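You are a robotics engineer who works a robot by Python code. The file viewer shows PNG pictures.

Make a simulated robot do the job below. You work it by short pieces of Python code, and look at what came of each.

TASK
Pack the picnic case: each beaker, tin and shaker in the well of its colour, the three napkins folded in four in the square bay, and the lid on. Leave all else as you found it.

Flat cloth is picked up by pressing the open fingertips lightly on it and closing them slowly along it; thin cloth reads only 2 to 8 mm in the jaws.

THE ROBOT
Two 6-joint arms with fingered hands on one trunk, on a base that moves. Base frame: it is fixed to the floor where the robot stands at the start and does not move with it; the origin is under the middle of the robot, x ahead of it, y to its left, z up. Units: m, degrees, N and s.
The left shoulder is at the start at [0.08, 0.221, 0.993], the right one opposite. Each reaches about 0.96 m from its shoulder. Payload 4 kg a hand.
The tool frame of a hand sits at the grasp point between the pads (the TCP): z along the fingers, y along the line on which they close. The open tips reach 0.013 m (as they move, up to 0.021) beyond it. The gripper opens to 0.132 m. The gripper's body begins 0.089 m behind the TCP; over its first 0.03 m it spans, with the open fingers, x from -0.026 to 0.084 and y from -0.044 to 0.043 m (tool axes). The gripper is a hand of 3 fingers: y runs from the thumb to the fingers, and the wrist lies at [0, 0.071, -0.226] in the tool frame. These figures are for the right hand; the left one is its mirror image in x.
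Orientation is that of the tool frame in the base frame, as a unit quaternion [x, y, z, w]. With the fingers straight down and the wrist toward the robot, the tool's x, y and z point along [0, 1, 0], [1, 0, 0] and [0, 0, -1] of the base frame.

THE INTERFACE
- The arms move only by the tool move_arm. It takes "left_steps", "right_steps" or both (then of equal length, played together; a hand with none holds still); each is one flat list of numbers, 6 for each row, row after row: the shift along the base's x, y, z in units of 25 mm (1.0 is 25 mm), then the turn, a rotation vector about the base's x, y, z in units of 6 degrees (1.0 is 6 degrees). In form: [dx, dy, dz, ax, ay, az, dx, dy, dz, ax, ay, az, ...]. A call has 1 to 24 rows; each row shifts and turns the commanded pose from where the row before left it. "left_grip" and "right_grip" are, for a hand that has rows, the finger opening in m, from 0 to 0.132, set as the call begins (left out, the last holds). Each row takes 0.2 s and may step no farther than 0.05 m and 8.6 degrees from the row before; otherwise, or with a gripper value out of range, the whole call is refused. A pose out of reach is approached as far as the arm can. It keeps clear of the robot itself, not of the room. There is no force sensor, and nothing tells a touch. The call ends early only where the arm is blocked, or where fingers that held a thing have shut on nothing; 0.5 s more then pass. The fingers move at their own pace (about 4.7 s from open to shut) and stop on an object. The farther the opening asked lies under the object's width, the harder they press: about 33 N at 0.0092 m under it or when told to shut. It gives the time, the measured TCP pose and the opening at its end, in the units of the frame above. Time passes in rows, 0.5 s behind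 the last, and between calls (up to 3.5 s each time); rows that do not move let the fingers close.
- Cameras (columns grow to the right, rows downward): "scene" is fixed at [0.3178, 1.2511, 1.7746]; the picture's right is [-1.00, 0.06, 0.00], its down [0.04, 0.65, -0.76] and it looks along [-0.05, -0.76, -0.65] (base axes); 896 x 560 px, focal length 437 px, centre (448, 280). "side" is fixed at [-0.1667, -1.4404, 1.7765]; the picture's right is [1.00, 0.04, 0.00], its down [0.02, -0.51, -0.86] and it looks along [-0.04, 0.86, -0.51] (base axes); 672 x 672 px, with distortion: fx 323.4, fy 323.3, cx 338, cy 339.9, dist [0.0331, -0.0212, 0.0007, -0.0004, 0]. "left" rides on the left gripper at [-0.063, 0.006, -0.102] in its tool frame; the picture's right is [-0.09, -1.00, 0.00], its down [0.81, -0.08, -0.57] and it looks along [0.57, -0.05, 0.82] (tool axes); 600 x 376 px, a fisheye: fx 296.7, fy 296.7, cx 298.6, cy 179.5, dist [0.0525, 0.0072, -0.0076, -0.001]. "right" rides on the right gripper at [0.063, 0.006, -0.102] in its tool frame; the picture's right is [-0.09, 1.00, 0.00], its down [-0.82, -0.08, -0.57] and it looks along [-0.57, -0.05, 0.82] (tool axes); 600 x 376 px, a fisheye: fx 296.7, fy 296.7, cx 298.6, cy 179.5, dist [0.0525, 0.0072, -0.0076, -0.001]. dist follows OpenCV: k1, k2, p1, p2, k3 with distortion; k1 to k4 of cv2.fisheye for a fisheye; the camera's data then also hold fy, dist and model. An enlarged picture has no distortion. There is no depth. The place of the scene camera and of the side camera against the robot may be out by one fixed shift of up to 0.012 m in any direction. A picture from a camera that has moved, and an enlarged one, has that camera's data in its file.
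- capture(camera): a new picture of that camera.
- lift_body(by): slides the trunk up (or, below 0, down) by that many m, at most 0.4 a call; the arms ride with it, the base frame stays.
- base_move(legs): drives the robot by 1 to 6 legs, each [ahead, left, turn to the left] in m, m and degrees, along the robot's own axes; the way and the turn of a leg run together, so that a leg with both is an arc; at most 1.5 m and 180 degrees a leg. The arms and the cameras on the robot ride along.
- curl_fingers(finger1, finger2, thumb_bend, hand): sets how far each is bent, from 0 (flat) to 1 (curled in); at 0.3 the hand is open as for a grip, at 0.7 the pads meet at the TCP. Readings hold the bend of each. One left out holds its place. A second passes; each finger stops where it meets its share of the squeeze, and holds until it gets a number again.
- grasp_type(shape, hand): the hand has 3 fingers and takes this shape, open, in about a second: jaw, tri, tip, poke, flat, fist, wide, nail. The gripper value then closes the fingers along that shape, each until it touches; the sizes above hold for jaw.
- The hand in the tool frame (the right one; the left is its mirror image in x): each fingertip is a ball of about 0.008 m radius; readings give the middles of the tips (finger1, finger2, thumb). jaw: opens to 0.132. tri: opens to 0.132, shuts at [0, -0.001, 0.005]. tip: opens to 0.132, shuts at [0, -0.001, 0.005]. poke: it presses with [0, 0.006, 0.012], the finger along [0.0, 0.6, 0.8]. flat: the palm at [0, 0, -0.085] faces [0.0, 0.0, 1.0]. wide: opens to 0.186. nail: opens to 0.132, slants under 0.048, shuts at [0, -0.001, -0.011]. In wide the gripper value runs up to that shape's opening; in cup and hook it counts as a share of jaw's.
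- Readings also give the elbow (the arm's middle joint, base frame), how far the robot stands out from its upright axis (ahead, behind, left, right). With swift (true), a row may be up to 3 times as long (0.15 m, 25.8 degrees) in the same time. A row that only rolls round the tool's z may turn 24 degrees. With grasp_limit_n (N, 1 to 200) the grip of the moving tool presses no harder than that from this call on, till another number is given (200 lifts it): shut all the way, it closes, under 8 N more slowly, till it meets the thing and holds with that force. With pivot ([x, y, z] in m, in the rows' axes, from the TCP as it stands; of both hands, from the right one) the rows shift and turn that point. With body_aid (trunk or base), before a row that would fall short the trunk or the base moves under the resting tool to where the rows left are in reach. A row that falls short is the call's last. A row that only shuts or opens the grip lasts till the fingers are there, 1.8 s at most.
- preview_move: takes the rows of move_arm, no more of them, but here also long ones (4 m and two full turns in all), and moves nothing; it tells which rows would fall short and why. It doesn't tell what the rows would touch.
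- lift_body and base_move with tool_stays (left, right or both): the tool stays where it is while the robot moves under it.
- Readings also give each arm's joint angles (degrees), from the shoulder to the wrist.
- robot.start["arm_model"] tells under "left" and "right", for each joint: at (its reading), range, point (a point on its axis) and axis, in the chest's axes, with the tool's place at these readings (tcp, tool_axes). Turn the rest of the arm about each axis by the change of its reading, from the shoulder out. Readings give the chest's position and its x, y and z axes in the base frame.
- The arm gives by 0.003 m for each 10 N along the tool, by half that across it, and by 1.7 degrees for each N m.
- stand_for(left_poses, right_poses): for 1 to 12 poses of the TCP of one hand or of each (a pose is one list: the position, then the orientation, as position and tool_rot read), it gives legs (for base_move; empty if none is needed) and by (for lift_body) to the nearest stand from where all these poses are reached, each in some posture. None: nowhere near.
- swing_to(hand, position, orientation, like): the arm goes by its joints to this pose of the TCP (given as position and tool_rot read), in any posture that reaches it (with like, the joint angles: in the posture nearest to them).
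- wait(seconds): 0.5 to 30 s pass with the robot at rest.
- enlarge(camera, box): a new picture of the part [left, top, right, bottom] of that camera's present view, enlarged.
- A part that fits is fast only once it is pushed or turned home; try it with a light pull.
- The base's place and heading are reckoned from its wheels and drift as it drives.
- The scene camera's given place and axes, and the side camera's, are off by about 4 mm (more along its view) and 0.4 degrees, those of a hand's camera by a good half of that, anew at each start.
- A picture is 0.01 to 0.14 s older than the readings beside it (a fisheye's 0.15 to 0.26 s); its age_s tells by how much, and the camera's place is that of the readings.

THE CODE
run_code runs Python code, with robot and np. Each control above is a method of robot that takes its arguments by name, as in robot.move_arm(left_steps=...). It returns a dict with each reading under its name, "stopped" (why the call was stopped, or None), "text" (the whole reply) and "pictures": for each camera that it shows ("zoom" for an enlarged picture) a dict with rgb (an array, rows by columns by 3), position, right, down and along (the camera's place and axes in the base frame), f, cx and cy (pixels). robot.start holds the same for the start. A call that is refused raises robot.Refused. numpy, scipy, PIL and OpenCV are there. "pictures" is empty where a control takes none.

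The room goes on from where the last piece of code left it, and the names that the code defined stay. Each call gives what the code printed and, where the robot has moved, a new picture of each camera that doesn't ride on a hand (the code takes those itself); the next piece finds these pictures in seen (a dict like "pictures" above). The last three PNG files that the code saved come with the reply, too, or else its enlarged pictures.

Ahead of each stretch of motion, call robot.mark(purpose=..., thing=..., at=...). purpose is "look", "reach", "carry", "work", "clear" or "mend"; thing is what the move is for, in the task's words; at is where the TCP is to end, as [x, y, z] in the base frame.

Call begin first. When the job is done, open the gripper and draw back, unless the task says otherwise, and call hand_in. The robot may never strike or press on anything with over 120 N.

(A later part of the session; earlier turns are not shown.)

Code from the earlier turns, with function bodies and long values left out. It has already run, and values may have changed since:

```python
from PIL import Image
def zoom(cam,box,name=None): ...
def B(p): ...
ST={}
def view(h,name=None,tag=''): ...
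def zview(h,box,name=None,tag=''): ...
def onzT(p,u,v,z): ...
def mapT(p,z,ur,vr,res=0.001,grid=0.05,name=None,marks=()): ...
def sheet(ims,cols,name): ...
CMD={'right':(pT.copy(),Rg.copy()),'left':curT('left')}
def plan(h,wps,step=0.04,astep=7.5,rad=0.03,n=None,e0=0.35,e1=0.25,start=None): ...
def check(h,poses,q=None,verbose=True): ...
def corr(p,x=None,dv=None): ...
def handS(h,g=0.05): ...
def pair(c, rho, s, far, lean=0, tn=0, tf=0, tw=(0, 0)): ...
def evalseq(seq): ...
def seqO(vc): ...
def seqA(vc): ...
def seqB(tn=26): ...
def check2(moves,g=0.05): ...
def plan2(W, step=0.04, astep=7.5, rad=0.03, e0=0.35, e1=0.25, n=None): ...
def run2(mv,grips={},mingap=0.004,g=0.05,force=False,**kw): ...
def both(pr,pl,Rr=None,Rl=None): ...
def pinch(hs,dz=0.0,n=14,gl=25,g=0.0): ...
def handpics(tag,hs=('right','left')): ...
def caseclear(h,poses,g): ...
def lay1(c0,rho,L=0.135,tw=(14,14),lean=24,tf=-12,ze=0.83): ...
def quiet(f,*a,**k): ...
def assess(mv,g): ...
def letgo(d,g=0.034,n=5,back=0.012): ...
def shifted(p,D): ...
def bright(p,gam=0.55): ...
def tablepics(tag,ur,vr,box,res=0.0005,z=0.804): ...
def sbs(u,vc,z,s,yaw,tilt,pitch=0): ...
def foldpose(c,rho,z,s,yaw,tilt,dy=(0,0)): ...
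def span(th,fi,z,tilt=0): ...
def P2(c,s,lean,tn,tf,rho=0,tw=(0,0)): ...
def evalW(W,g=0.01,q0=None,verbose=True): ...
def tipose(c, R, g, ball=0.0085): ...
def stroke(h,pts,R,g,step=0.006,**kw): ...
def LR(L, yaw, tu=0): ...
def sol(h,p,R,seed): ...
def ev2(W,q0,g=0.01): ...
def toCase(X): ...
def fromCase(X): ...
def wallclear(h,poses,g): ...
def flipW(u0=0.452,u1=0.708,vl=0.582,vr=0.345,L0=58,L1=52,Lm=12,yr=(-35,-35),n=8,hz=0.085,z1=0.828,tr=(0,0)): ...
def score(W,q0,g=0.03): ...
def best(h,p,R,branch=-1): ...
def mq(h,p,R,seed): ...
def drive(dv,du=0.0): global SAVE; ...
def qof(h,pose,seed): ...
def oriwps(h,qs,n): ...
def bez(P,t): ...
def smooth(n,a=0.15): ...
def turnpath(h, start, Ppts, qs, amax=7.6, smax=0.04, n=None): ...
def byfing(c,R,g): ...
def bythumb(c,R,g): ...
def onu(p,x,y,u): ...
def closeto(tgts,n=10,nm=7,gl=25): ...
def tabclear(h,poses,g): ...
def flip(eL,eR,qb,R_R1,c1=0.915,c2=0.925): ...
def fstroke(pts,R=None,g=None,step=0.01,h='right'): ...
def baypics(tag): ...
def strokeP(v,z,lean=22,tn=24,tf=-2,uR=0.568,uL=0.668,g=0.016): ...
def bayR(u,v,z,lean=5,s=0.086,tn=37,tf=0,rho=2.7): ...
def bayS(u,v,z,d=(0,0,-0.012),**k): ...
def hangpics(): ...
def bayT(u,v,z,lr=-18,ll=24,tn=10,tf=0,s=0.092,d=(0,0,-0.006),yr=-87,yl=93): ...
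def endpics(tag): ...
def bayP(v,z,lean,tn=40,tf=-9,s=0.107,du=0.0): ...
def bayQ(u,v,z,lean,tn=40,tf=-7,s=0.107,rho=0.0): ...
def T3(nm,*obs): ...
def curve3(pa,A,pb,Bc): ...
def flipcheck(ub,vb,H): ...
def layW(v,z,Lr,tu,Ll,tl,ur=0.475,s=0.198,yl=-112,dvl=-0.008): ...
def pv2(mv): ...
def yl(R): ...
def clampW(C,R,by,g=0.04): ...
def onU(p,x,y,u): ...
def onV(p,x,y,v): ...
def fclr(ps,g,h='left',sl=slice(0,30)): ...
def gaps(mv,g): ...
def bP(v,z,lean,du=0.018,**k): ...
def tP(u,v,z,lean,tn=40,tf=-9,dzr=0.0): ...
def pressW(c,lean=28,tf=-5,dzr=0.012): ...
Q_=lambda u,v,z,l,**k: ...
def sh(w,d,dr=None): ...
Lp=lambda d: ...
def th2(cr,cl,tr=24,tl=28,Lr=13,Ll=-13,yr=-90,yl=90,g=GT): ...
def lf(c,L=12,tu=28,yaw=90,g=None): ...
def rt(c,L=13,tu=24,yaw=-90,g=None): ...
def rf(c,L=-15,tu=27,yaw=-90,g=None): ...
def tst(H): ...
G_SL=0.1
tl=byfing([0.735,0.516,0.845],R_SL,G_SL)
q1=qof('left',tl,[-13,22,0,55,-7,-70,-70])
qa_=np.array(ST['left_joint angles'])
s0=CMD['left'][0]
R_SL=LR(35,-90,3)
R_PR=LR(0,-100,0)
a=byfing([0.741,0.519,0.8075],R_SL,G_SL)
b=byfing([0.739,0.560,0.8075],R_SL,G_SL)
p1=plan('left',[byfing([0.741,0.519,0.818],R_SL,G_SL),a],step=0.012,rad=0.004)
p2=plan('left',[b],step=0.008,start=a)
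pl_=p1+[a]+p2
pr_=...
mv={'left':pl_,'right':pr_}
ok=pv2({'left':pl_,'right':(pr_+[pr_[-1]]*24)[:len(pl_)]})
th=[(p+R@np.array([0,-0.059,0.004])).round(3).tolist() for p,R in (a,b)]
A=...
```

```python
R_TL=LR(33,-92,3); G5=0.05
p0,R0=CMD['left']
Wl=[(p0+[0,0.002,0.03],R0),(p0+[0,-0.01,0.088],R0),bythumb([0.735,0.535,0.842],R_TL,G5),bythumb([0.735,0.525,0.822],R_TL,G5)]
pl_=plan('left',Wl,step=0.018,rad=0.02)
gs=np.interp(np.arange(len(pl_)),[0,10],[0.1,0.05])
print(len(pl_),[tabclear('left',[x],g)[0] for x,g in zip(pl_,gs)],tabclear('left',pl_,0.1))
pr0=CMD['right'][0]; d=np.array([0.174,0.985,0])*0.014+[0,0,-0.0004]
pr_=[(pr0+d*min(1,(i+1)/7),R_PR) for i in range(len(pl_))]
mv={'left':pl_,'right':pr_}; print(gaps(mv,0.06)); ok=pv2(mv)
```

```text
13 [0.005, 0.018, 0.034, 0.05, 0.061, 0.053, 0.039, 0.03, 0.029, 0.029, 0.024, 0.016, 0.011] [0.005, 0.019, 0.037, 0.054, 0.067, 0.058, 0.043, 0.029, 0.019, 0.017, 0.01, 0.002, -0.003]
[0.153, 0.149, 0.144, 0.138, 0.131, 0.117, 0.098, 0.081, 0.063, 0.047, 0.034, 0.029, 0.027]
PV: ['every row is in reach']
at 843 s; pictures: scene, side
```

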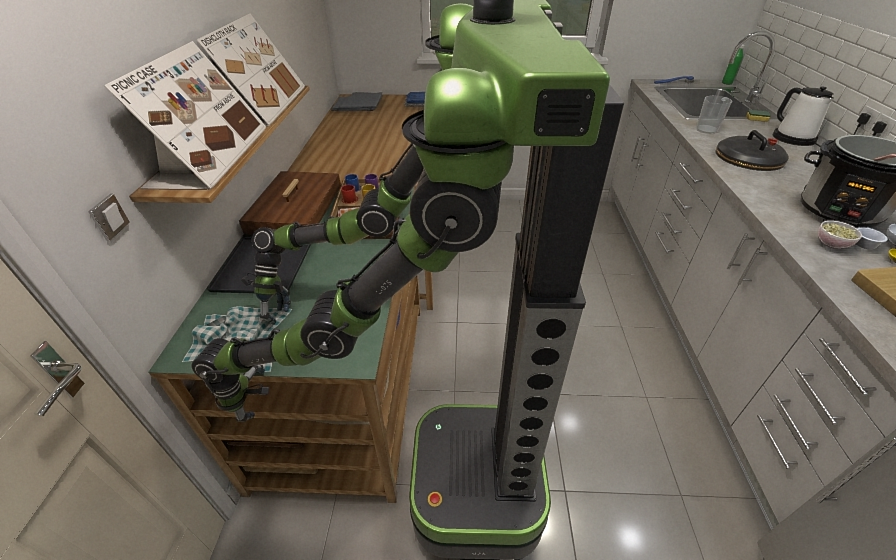

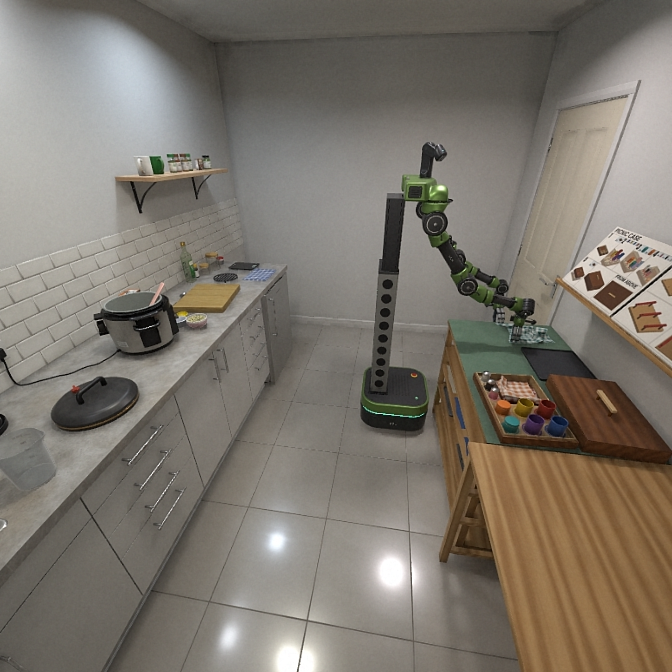

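```python
robot.mark(purpose='mend',thing='teal napkin',at=B(Wl[-1][0]).tolist())
run2(mv,{'left':G5,'right':0.0},g=0.06,force=True,grasp_limit_n=25)
A=[view(h,None,'teal8') for h in ('right','left')]; sheet([Image.fromarray(a_['rgb']) for a_ in A],2,'a.png')
zr=zview('right',[200,40,420,240],'b.png')
mapT(corr(A[1]),0.803,(0.66,0.84),(0.46,0.64),res=0.0003,grid=0.01,name='c.png');
print(ST['right_fingertips'],ST['left_fingertips'])
```

```text
right 13 rows err 0.0000 marg 41 shelf/table/wall [0.08  0.085 0.188] q [  1.  30.  46.  41. -73.  89.] maxdq 0
left 13 rows err 0.0001 marg 29 shelf/table/wall [0.23  0.091 0.249] q [-19.  31.  51.  -8. -81. -71.] maxdq 6
arm gap 0.027 at row 12 (np.int64(39), np.int64(0))
left 13 rows err 0.0001 marg 29 shelf/table/wall [0.23  0.091 0.249] q [-19.  31.  51.  -8. -81. -71.] maxdq 6
right 13 rows err 0.0000 marg 41 shelf/table/wall [0.08  0.085 0.188] q [  1.  30.  46.  41. -73.  89.] maxdq 0
  left at [0.7334 0.4989 0.8434] off [-0.3 -0.2 -0.1] 0.2 deg gap 0.0504 H 1.4588
  right at [0.7581 0.3632 0.8136] off [ 0.6 -0.6  1. ] 0.3 deg gap 0.0099 H 1.4588
[[0.0117, 0.0078, 0.0028], [-0.0117, 0.0106, 0.0027], [0.0001, -0.0027, -0.0004]] [[-0.0127, 0.0327, 0.0051], [0.0114, 0.0327, 0.0052], [-0.0007, -0.0338, 0.004]]
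at 846 s; pictures: scene, side, a.png, b.png, c.png
```

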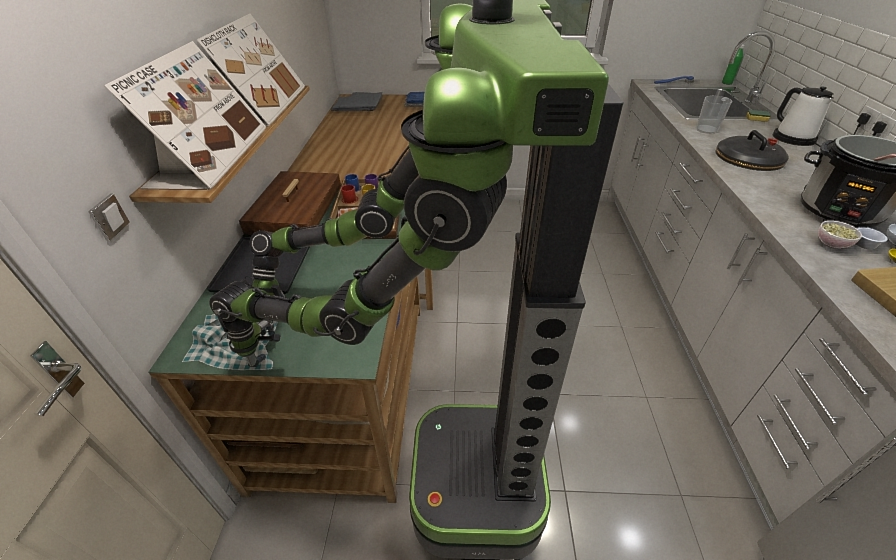

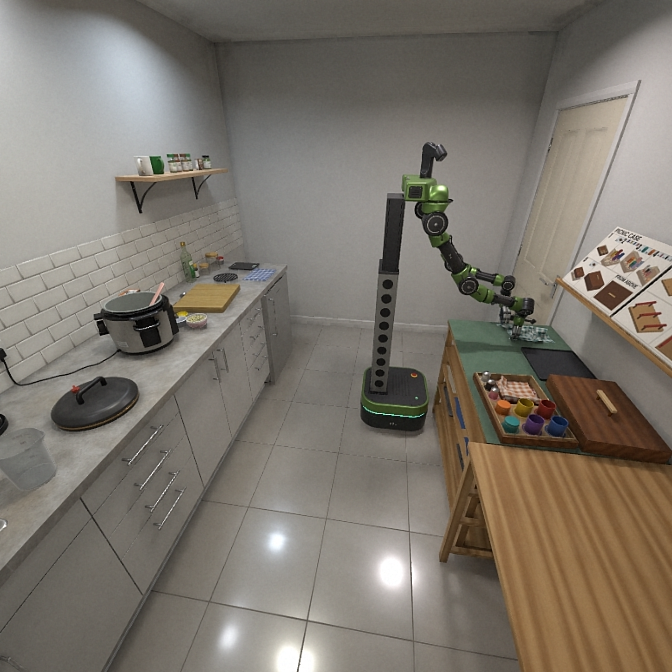

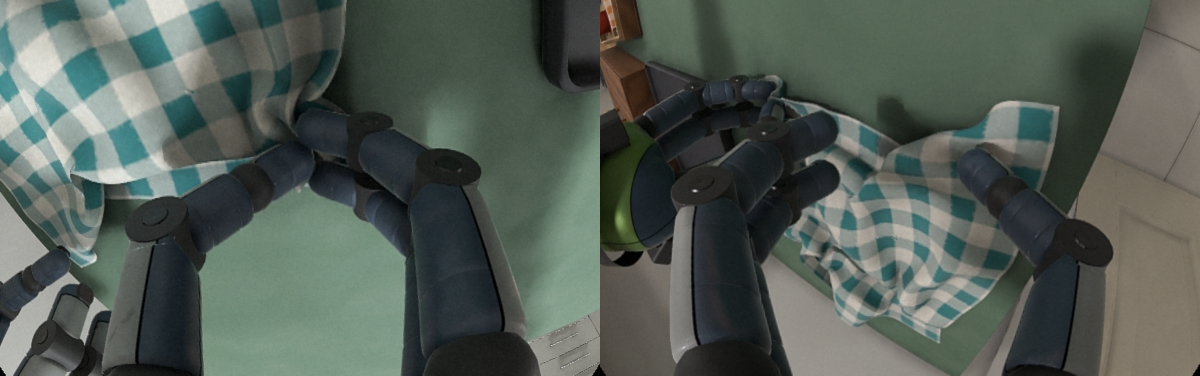

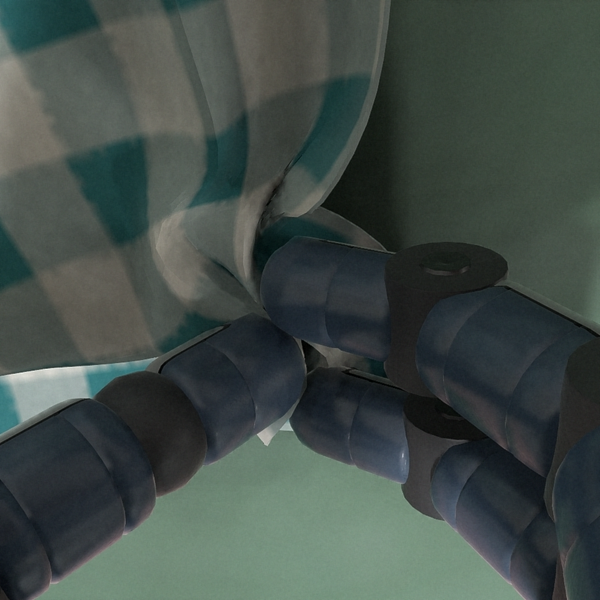

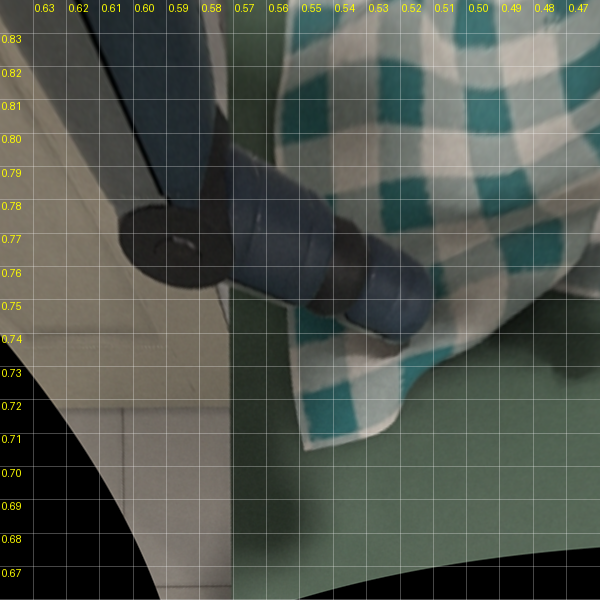

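```python
a=bythumb([0.733,0.523,0.8076],R_TL,G5); b=bythumb([0.733,0.565,0.8076],R_TL,G5)
p1=plan('left',[a],n=4); p2=plan('left',[b],step=0.008,start=a)
mv={'left':p1+[a]+p2}; print(gaps(mv,0.05)); ok=pv2(mv)
robot.mark(purpose='work',thing='teal napkin',at=B(b[0]).tolist())
run2(mv,g=0.05,force=True)
A=[view(h,None,'teal9') for h in ('right','left')]; sheet([Image.fromarray(a_['rgb']) for a_ in A],2,'a.png')
mapT(corr(A[1]),0.802,(0.66,0.84),(0.46,0.64),res=0.0003,grid=0.01,name='c.png'); zt=zoom('scene',[175,320,300,400],'b.png')
print(ST['right_fingertips'],ST['left_fingertips'])
```

```text
[0.033, 0.032, 0.032, 0.032, 0.032, 0.035, 0.04, 0.047, 0.054, 0.061, 0.066, 0.069, 0.071]
PV: ['every row is in reach']
left 13 rows err 0.0001 marg 35 shelf/table/wall [0.231 0.082 0.252] q [-15.  29.  52.  -8. -79. -75.] maxdq 1
arm gap 0.032 at row 3 (np.int64(39), np.int64(3))
left 13 rows err 0.0001 marg 35 shelf/table/wall [0.231 0.082 0.252] q [-15.  29.  52.  -8. -79. -75.] maxdq 1
  left at [0.7325 0.5364 0.8313] off [ 0.9 -2.7  2.2] 0.4 deg gap 0.0499 H 1.4588
[[0.0117, 0.0078, 0.0028], [-0.0118, 0.009, 0.0031], [0.0001, -0.0027, -0.0004]] [[-0.0127, 0.0327, 0.0051], [0.0114, 0.0327, 0.0052], [0.0001, -0.0336, 0.0039]]
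at 849 s; pictures: scene, side, a.png, c.png, b.png
```

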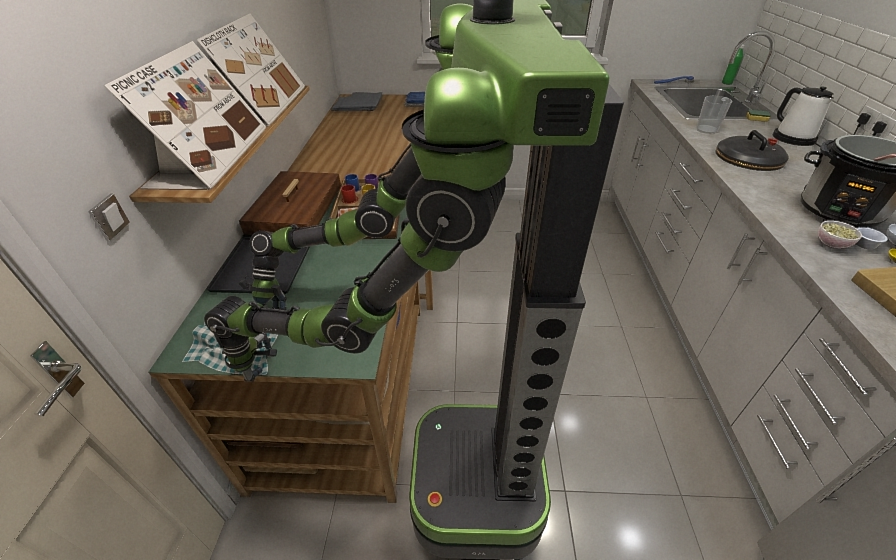

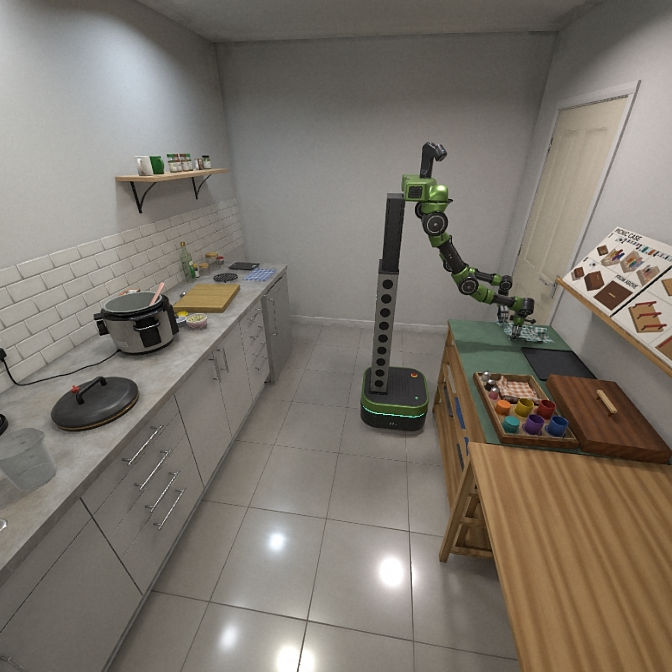

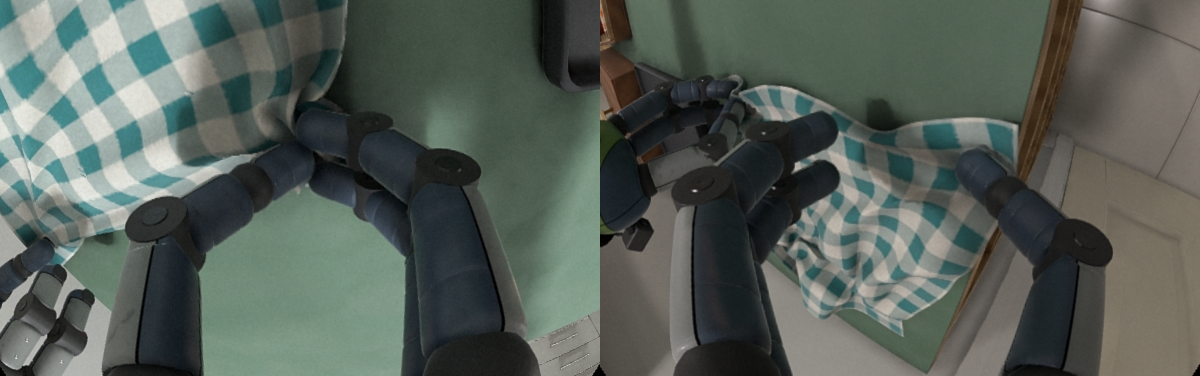

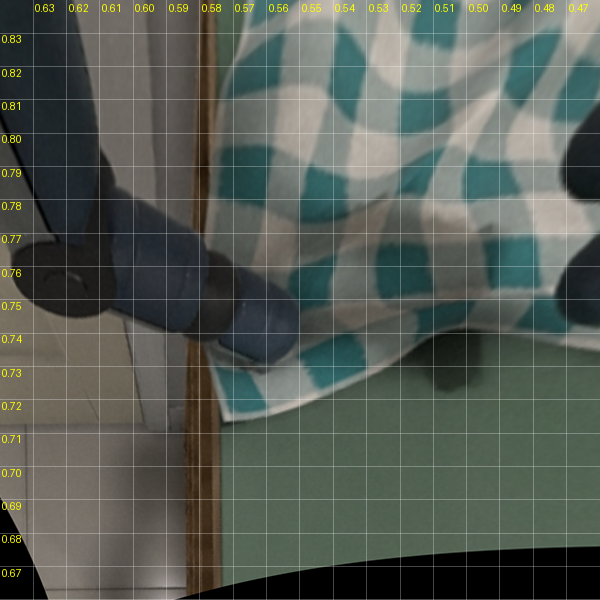

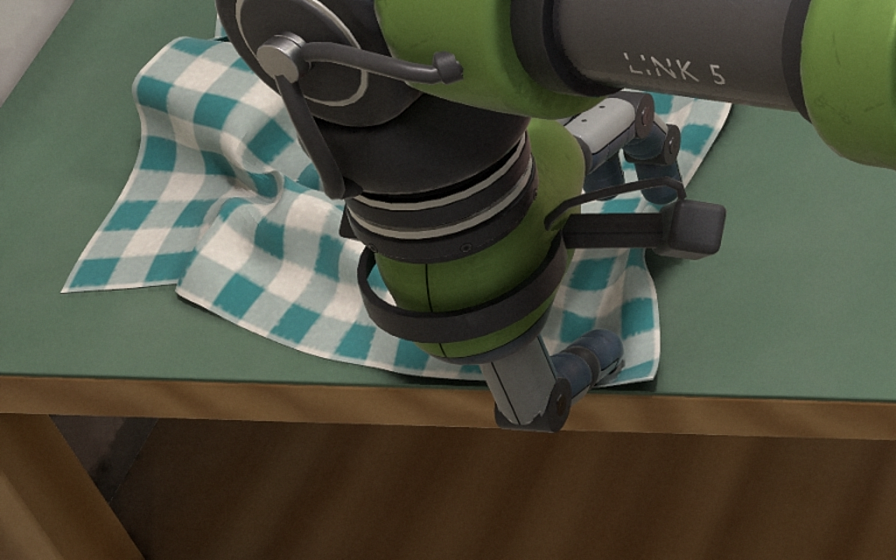

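```python
up=bythumb([0.735,0.560,0.819],R_TL,G5); up2=bythumb([0.739,0.541,0.819],R_TL,G5); a=bythumb([0.739,0.540,0.8078],R_TL,G5); b=bythumb([0.737,0.563,0.8078],R_TL,G5)
p1=plan('left',[up,up2,a],step=0.01,rad=0.006); p2=plan('left',[b],step=0.007,start=a)
pl_=p1+[a]+p2
pr0=CMD['right'][0]; n1=len(p1)+1
pr_=[(pr0+np.array([0,0.008,0.006])*min(1,(i+1)/n1),R_PR) for i in range(n1)]+[(pr0+np.array([0,0.008,0.006])+(p-a[0])*[0,1,0],R_PR) for p,R in p2]
mv={'left':pl_,'right':pr_}; print(gaps(mv,0.05)); ok=pv2(mv)
robot.mark(purpose='work',thing='teal napkin',at=B(b[0]).tolist())
run2(mv,g=0.05,force=True)
A=[view(h,None,'teal10') for h in ('right','left')]; sheet([Image.fromarray(a_['rgb']) for a_ in A],2,'a.png')
mapT(corr(A[1]),0.802,(0.66,0.84),(0.46,0.64),res=0.0003,grid=0.01,name='c.png'); zt=zoom('scene',[215,345,290,395],'b.png')
print(ST['right_fingertips'],ST['left_fingertips'])
```

```text
[0.068, 0.064, 0.055, 0.045, 0.041, 0.039, 0.038, 0.037, 0.037, 0.037, 0.037, 0.038, 0.038, 0.038]
PV: ['every row is in reach']
right 14 rows err 0.0001 marg 41 shelf/table/wall [0.077 0.085 0.188] q [ -2.  30.  48.  41. -72.  92.] maxdq 1
left 14 rows err 0.0001 marg 34 shelf/table/wall [0.243 0.083 0.248] q [-15.  30.  51.  -8. -79. -74.] maxdq 2
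arm gap 0.037 at row 7 (np.int64(39), np.int64(4))
left 14 rows err 0.0001 marg 34 shelf/table/wall [0.243 0.083 0.248] q [-15.  30.  51.  -8. -79. -74.] maxdq 2
right 14 rows err 0.0001 marg 41 shelf/table/wall [0.077 0.085 0.188] q [ -2.  30.  48.  41. -72.  92.] maxdq 1
  left at [0.7368 0.5349 0.8313] off [ 1.2 -2.1  2. ] 0.4 deg gap 0.0493 H 1.4588
  right at [0.7571 0.3942 0.8182] off [-0.3 -0.6 -0.4] 0.3 deg gap 0.009 H 1.4588
[[0.0109, 0.0072, 0.0042], [-0.0118, 0.009, 0.0031], [0.0001, -0.0027, -0.0004]] [[-0.0127, 0.0327, 0.0051], [0.0114, 0.0327, 0.0052], [0.0001, -0.0336, 0.0039]]
at 852 s; pictures: scene, side, a.png, c.png, b.png
```

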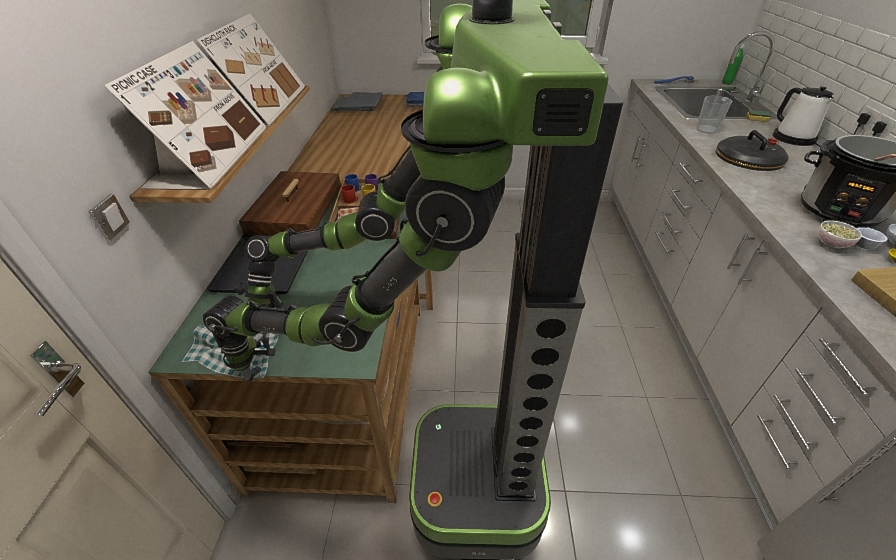

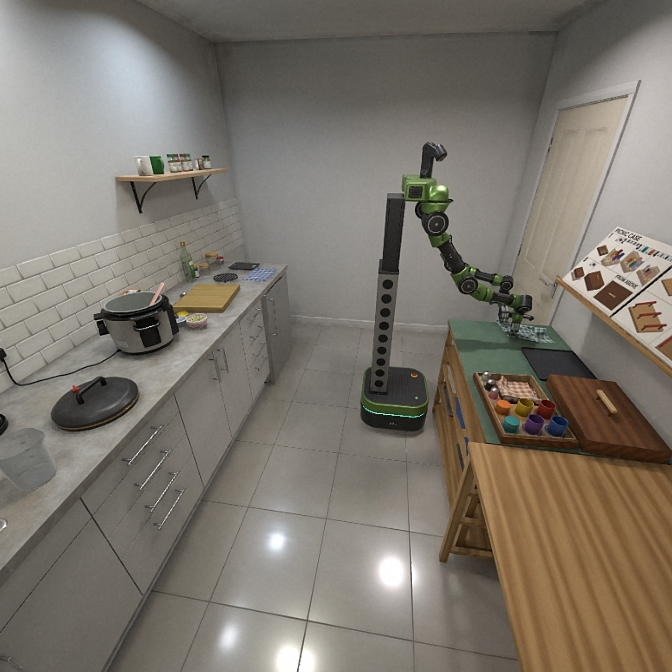

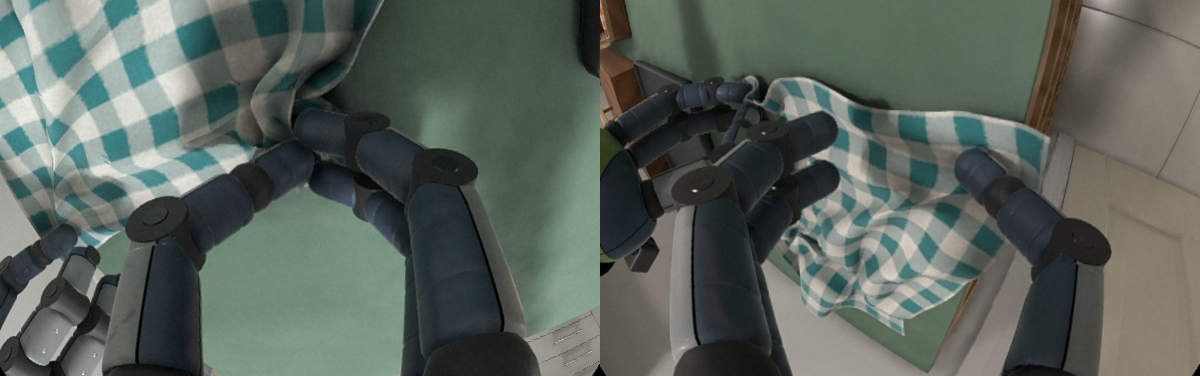

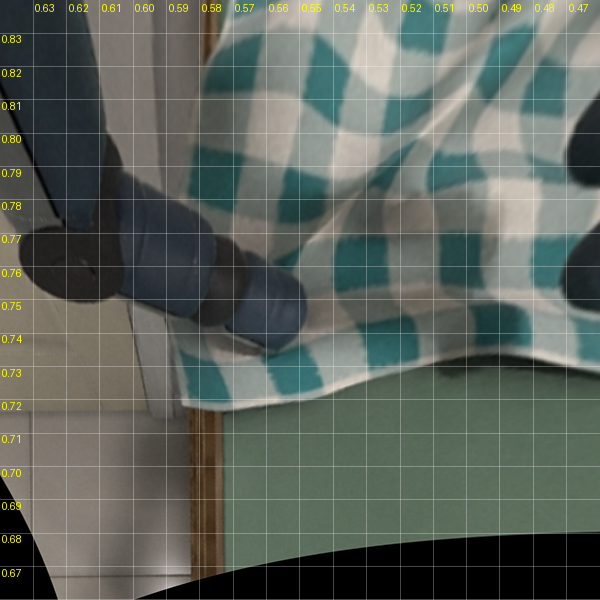

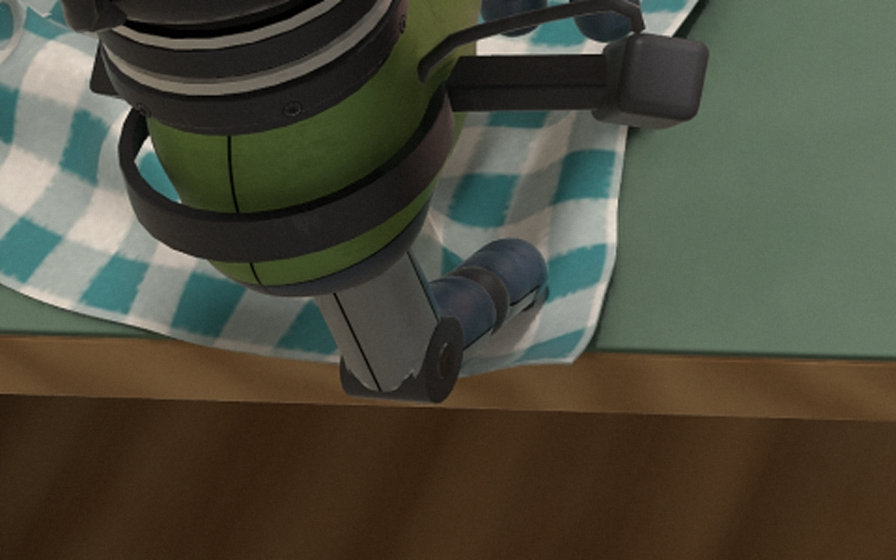

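```python
b2=bythumb([0.736,0.570,0.8080],R_TL,G5); R_C=LR(60,-90,8)
p1=plan('left',[b2],n=3)
Wl=[bythumb([0.736,0.574,0.820],R_TL,G5),bythumb([0.736,0.612,0.815],LR(44,-91,5),G5),bythumb([0.735,0.616,0.778],R_C,G5),bythumb([0.735,0.5845,0.775],R_C,G5)]
p2=plan('left',Wl,step=0.014,rad=0.012,start=b2)
pl_=p1+[b2]+p2
pr0=CMD['right'][0]; pr_=[(pr0+np.array([0,0.006,0.0])*min(1,(i+1)/3),R_PR) for i in range(len(pl_))]
mv={'left':pl_,'right':pr_}; print(len(pl_),gaps(mv,0.05),tabclear('left',pl_,0.05)); ok=pv2(mv)
if ok:
    robot.mark(purpose='reach',thing='teal napkin',at=B(Wl[-1][0]).tolist())
    run2(mv,g=0.05,force=True)
    zl=zview('left',[170,30,450,260],'a.png'); zt=zoom('scene',[225,355,285,400],'b.png')
```

```text
15 [0.038, 0.039, 0.039, 0.039, 0.041, 0.048, 0.062, 0.076, 0.089, 0.099, 0.106, 0.099, 0.091, 0.085, 0.082] [-0.003, -0.003, -0.003, -0.003, 0.003, 0.009, 0.015, 0.023, 0.03, 0.032, 0.028, 0.021, 0.012, 0.006, 0.002]
PV: ['every row is in reach']
right 15 rows err 0.0001 marg 43 shelf/table/wall [0.077 0.091 0.188] q [ -3.  30.  48.  41. -72.  93.] maxdq 0
left 15 rows err 0.0001 marg 34 shelf/table/wall [0.267 0.075 0.252] q [ -2.  29.  38.  22. -62. -93.] maxdq 8
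arm gap 0.038 at row 0 (np.int64(39), np.int64(4))
left 15 rows err 0.0001 marg 34 shelf/table/wall [0.267 0.075 0.252] q [ -2.  29.  38.  22. -62. -93.] maxdq 8
right 15 rows err 0.0001 marg 43 shelf/table/wall [0.077 0.091 0.188] q [ -3.  30.  48.  41. -72.  93.] maxdq 0
  left at [0.7347 0.5709 0.8059] off [ 0.3 -0.3 -0.1] 0.2 deg gap 0.0506 H 1.4588
  right at [0.7578 0.4008 0.8181] off [ 0.3  0.  -0.5] 0.2 deg gap 0.009 H 1.4588
at 856 s; pictures: scene, side, a.png, b.png
```

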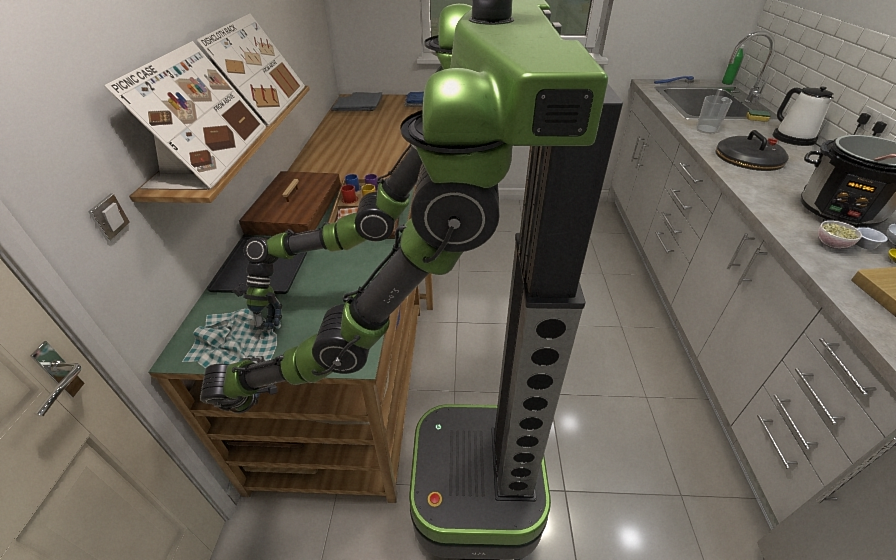

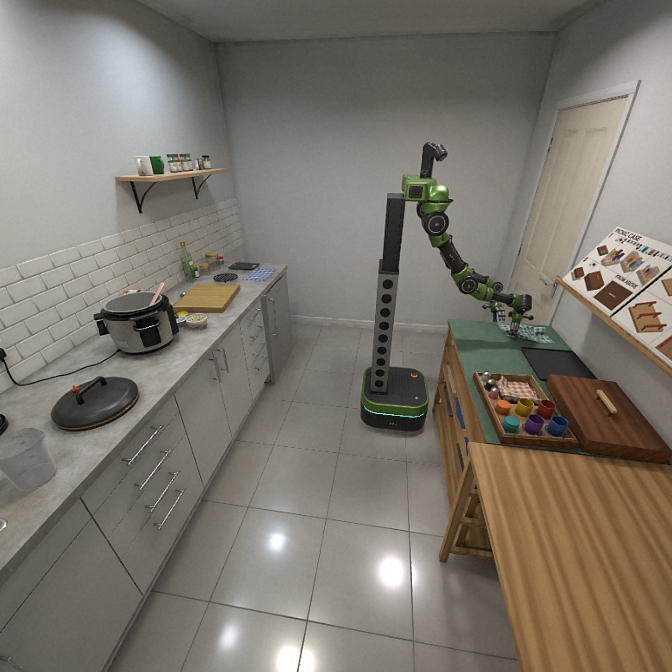

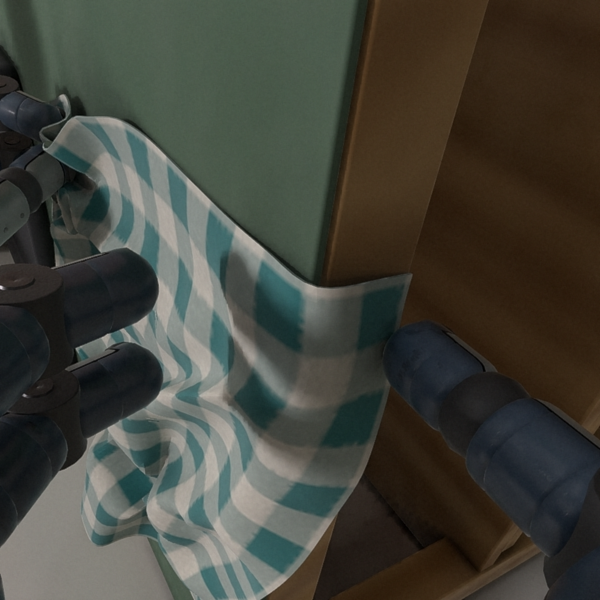

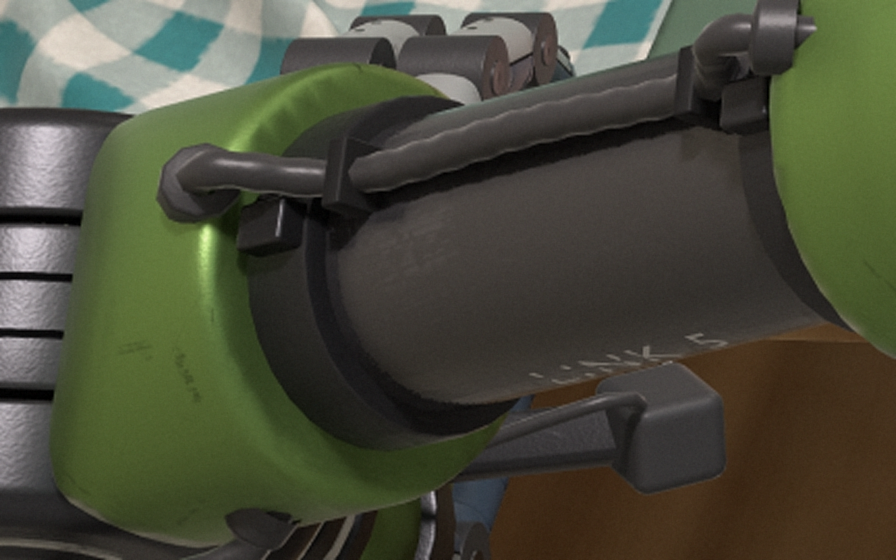

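```python
z=corr(zl)
print('edge',onzT(z,322,287,0.801).round(4))
for u in (0.718,0.722): print('corner',np.round(onU(z,411,273,u),4))
print('hem@thumb',np.round(onU(z,386,345,0.735),4),'hem2',np.round(onU(z,385,420,0.75),4))
print('thumb',np.round(onU(z,420,358,0.735),4))
```

```text
edge [0.7158 0.5775 0.801 ]
corner [0.718  0.5774 0.7779]
corner [0.722  0.5728 0.7726]
hem@thumb [0.735  0.5796 0.7813] hem2 [0.75   0.5886 0.7841]
thumb [0.735  0.5864 0.7769]
at 856 s; pictures: none, as the robot has not moved
```

```python
E=np.array(onV(z,322,287,0.5735)); print(E.round(4))
for u in np.arange(0.706,0.726,0.002):
    c=np.array(onU(z,411,273,u)); print(round(u,3),c.round(4),round(np.linalg.norm(c-E),4))
zr=zview('right',[0,150,150,330],'a.png'); zl=zview('left',[290,110,410,230],'b.png')
```

```text
[0.7191 0.5735 0.7978]
0.706 [0.706  0.5915 0.7939] 0.0226
0.708 [0.708  0.5891 0.7912] 0.0203
0.71 [0.71   0.5868 0.7886] 0.0186
0.712 [0.712  0.5845 0.7859] 0.0176
0.714 [0.714  0.5821 0.7832] 0.0176
0.716 [0.716  0.5798 0.7806] 0.0186
0.718 [0.718  0.5774 0.7779] 0.0203
0.72 [0.72   0.5751 0.7753] 0.0226
0.722 [0.722  0.5728 0.7726] 0.0253
0.724 [0.724  0.5704 0.7699] 0.0284
0.726 [0.726  0.5681 0.7673] 0.0317
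at 856 s; pictures: a.png, b.png
```

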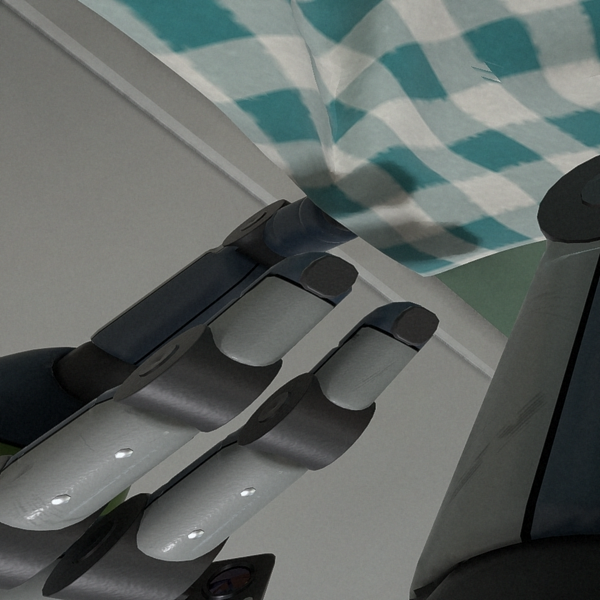

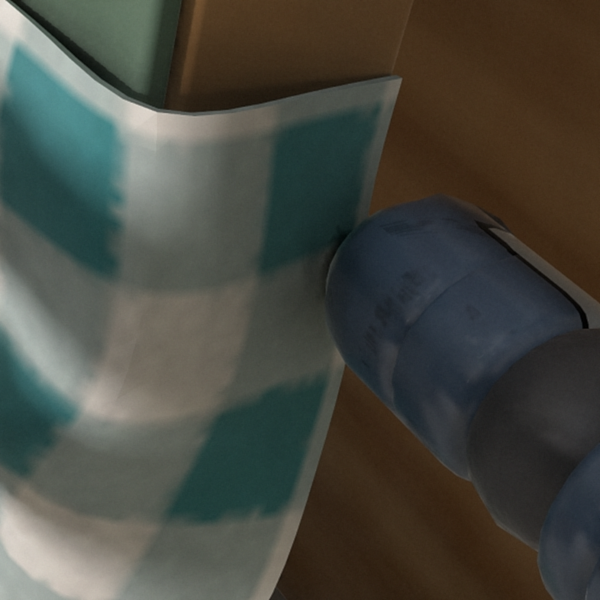

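```python
pl_=plan('left',[bythumb([0.735,0.603,0.770],R_C,G5)],n=6)
pr0=CMD['right'][0]; pr_=plan('right',[(np.array([pr0[0]-0.002,0.382,pr0[2]]),R_PR)],n=6)
mv={'left':pl_,'right':pr_}; ok=pv2(mv)
robot.mark(purpose='mend',thing='teal napkin',at=B(pl_[-1][0]).tolist())
run2(mv,g=0.05,force=True)
zl=zview('left',[170,30,450,260],'a.png'); zr=zview('right',[0,100,330,330],'b.png')
```

```text
PV: ['every row is in reach']
right 6 rows err 0.0000 marg 42 shelf/table/wall [0.078 0.091 0.188] q [ -1.  29.  50.  41. -73.  92.] maxdq 0
left 6 rows err 0.0001 marg 33 shelf/table/wall [0.407 0.077 0.271] q [  0.  30.  35.  23. -61. -96.] maxdq 1
arm gap 0.088 at row 0 (np.int64(38), np.int64(0))
left 6 rows err 0.0001 marg 33 shelf/table/wall [0.407 0.077 0.271] q [  0.  30.  35.  23. -61. -96.] maxdq 1
right 6 rows err 0.0000 marg 42 shelf/table/wall [0.078 0.091 0.188] q [ -1.  29.  50.  41. -73.  92.] maxdq 0
  left at [0.7346 0.5888 0.8008] off [ 0.1 -0.9 -0.2] 0.2 deg gap 0.0506 H 1.4588
  right at [0.7559 0.3819 0.8181] off [ 0.5 -0.1 -0.5] 0.2 deg gap 0.0088 H 1.4588
at 858 s; pictures: scene, side, a.png, b.png
```

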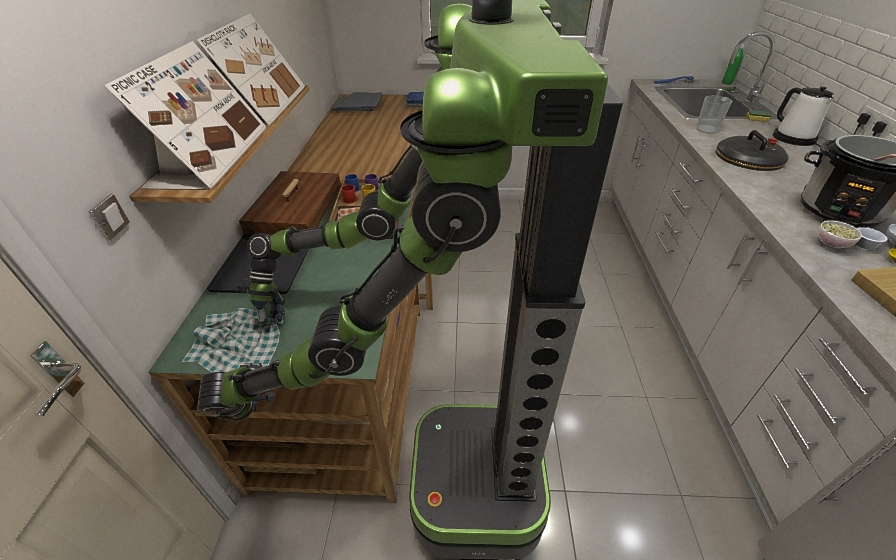

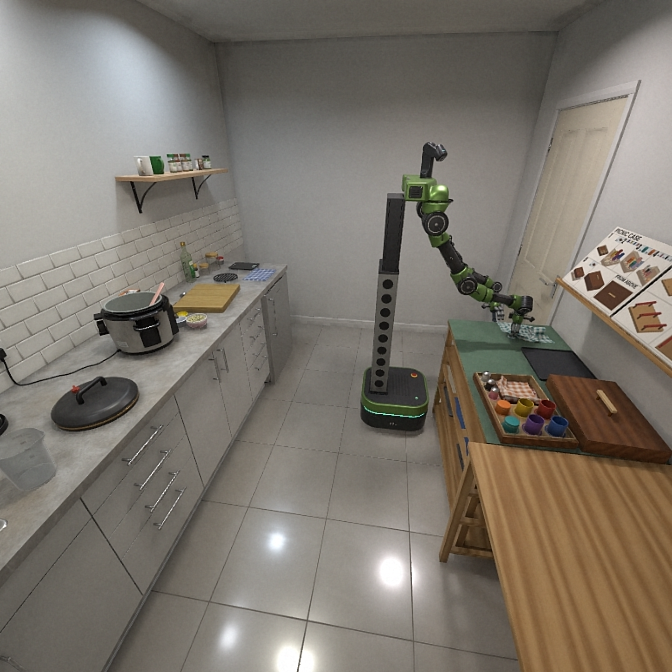

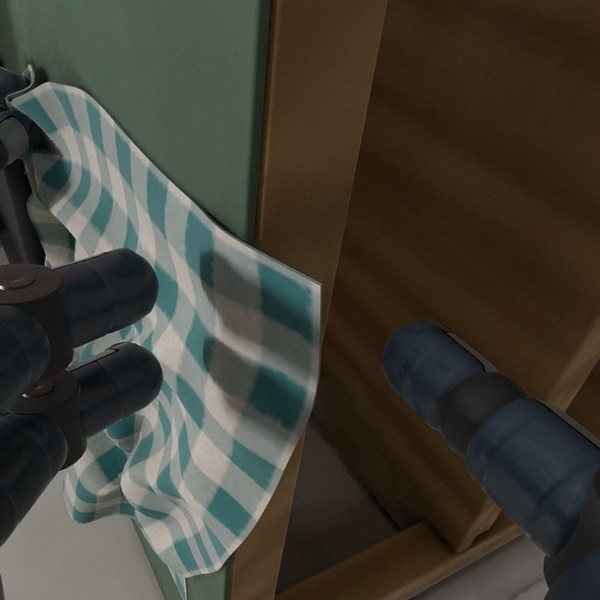

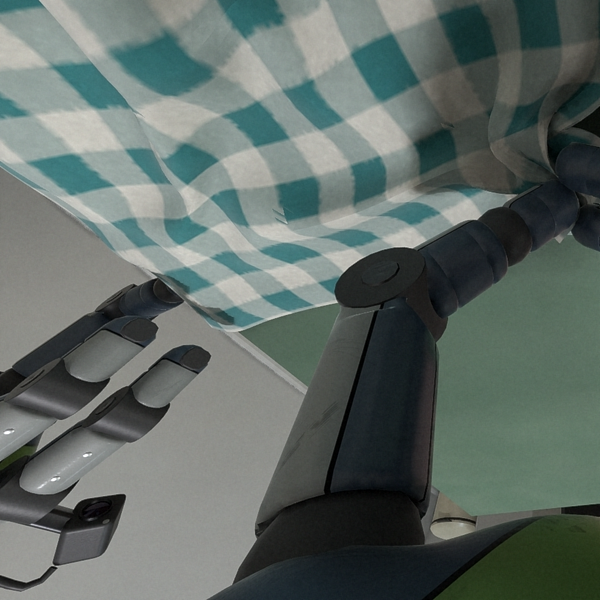

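```python
z=corr(zl); E=np.array(onV(z,255,250,0.5735)); print(E.round(4))
for u in np.arange(0.712,0.728,0.002):
    c=np.array(onU(z,321,284,u)); print(round(u,3),c.round(4),round(np.linalg.norm(c-E),4))
T3('corner',(z,321,284),(corr(zr),208,325));
T3('hem2',(z,316,385),(corr(zr),165,283));
```

```text
[0.719  0.5735 0.7983]
0.712 [0.712  0.5987 0.7988] 0.0261
0.714 [0.714  0.5962 0.7969] 0.0233
0.716 [0.716  0.5938 0.7949] 0.0208
0.718 [0.718  0.5913 0.7929] 0.0186
0.72 [0.72   0.5888 0.7909] 0.0171
0.722 [0.722  0.5864 0.789 ] 0.0162
0.724 [0.724  0.5839 0.787 ] 0.0162
0.726 [0.726  0.5815 0.785 ] 0.0171
0.728 [0.728 0.579 0.783] 0.0186
corner [0.7195 0.5916 0.7929] [0.0015, 0.0015]
hem2 [0.7492 0.5917 0.7892] [0.0015, 0.0015]
at 858 s; pictures: none, as the robot has not moved
```

```python
c=[0.7345,0.5838,0.7965]
pl_=plan('left',[bythumb([0.7345,0.5840,0.770],R_C,G5),bythumb(c,R_C,G5)],step=0.009,rad=0.004)
pr0=CMD['right'][0]; pr_=plan('right',[(pr0+[0,0.006,0],R_PR)],n=len(pl_))
mv={'left':pl_,'right':pr_}; ok=pv2(mv)
robot.mark(purpose='reach',thing='teal napkin',at=B(bythumb(c,R_C,0)[0]).tolist())
run2(mv,g=0.05,force=True)
zl=zview('left',[170,30,450,260],'b.png')
closeto({'left':bythumb(np.array(c)+[0,0,0.001],R_C,0.0)},n=12,nm=8)
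zl=zview('left',[170,30,450,260],'a.png')
```

```text
PV: ['every row is in reach']
right 8 rows err 0.0000 marg 42 shelf/table/wall [0.079 0.091 0.19 ] q [ -1.  29.  50.  41. -73.  92.] maxdq 0
left 8 rows err 0.0001 marg 33 shelf/table/wall [0.395 0.074 0.272] q [ -2.  26.  47.  21. -68. -90.] maxdq 4
arm gap 0.088 at row 7 (np.int64(39), np.int64(0))
left 8 rows err 0.0001 marg 33 shelf/table/wall [0.395 0.074 0.272] q [ -2.  26.  47.  21. -68. -90.] maxdq 4
right 8 rows err 0.0000 marg 42 shelf/table/wall [0.079 0.091 0.19 ] q [ -1.  29.  50.  41. -73.  92.] maxdq 0
  left at [0.7339 0.5695 0.8275] off [-0.1 -0.9  0. ] 0.2 deg gap 0.0506 H 1.4588
  right at [0.7558 0.3871 0.8179] off [ 0.3 -0.9 -0.7] 0.2 deg gap 0.0088 H 1.4588
left 12 rows err 0.0000 marg 37 shelf/table/wall [0.397 0.086 0.273] q [ -1.  29.  39.  22. -63. -94.] maxdq 1
  left at [0.7348 0.582  0.8068] off [ 0.8 -1.  -0. ] 0.1 deg gap 0.0 H 1.4588
left [[-0.0121, 0.0056, 0.0061], [0.0123, 0.0064, 0.006], [-0.0009, -0.0076, 0.0052]]
at 864 s; pictures: scene, side, b.png, a.png
```

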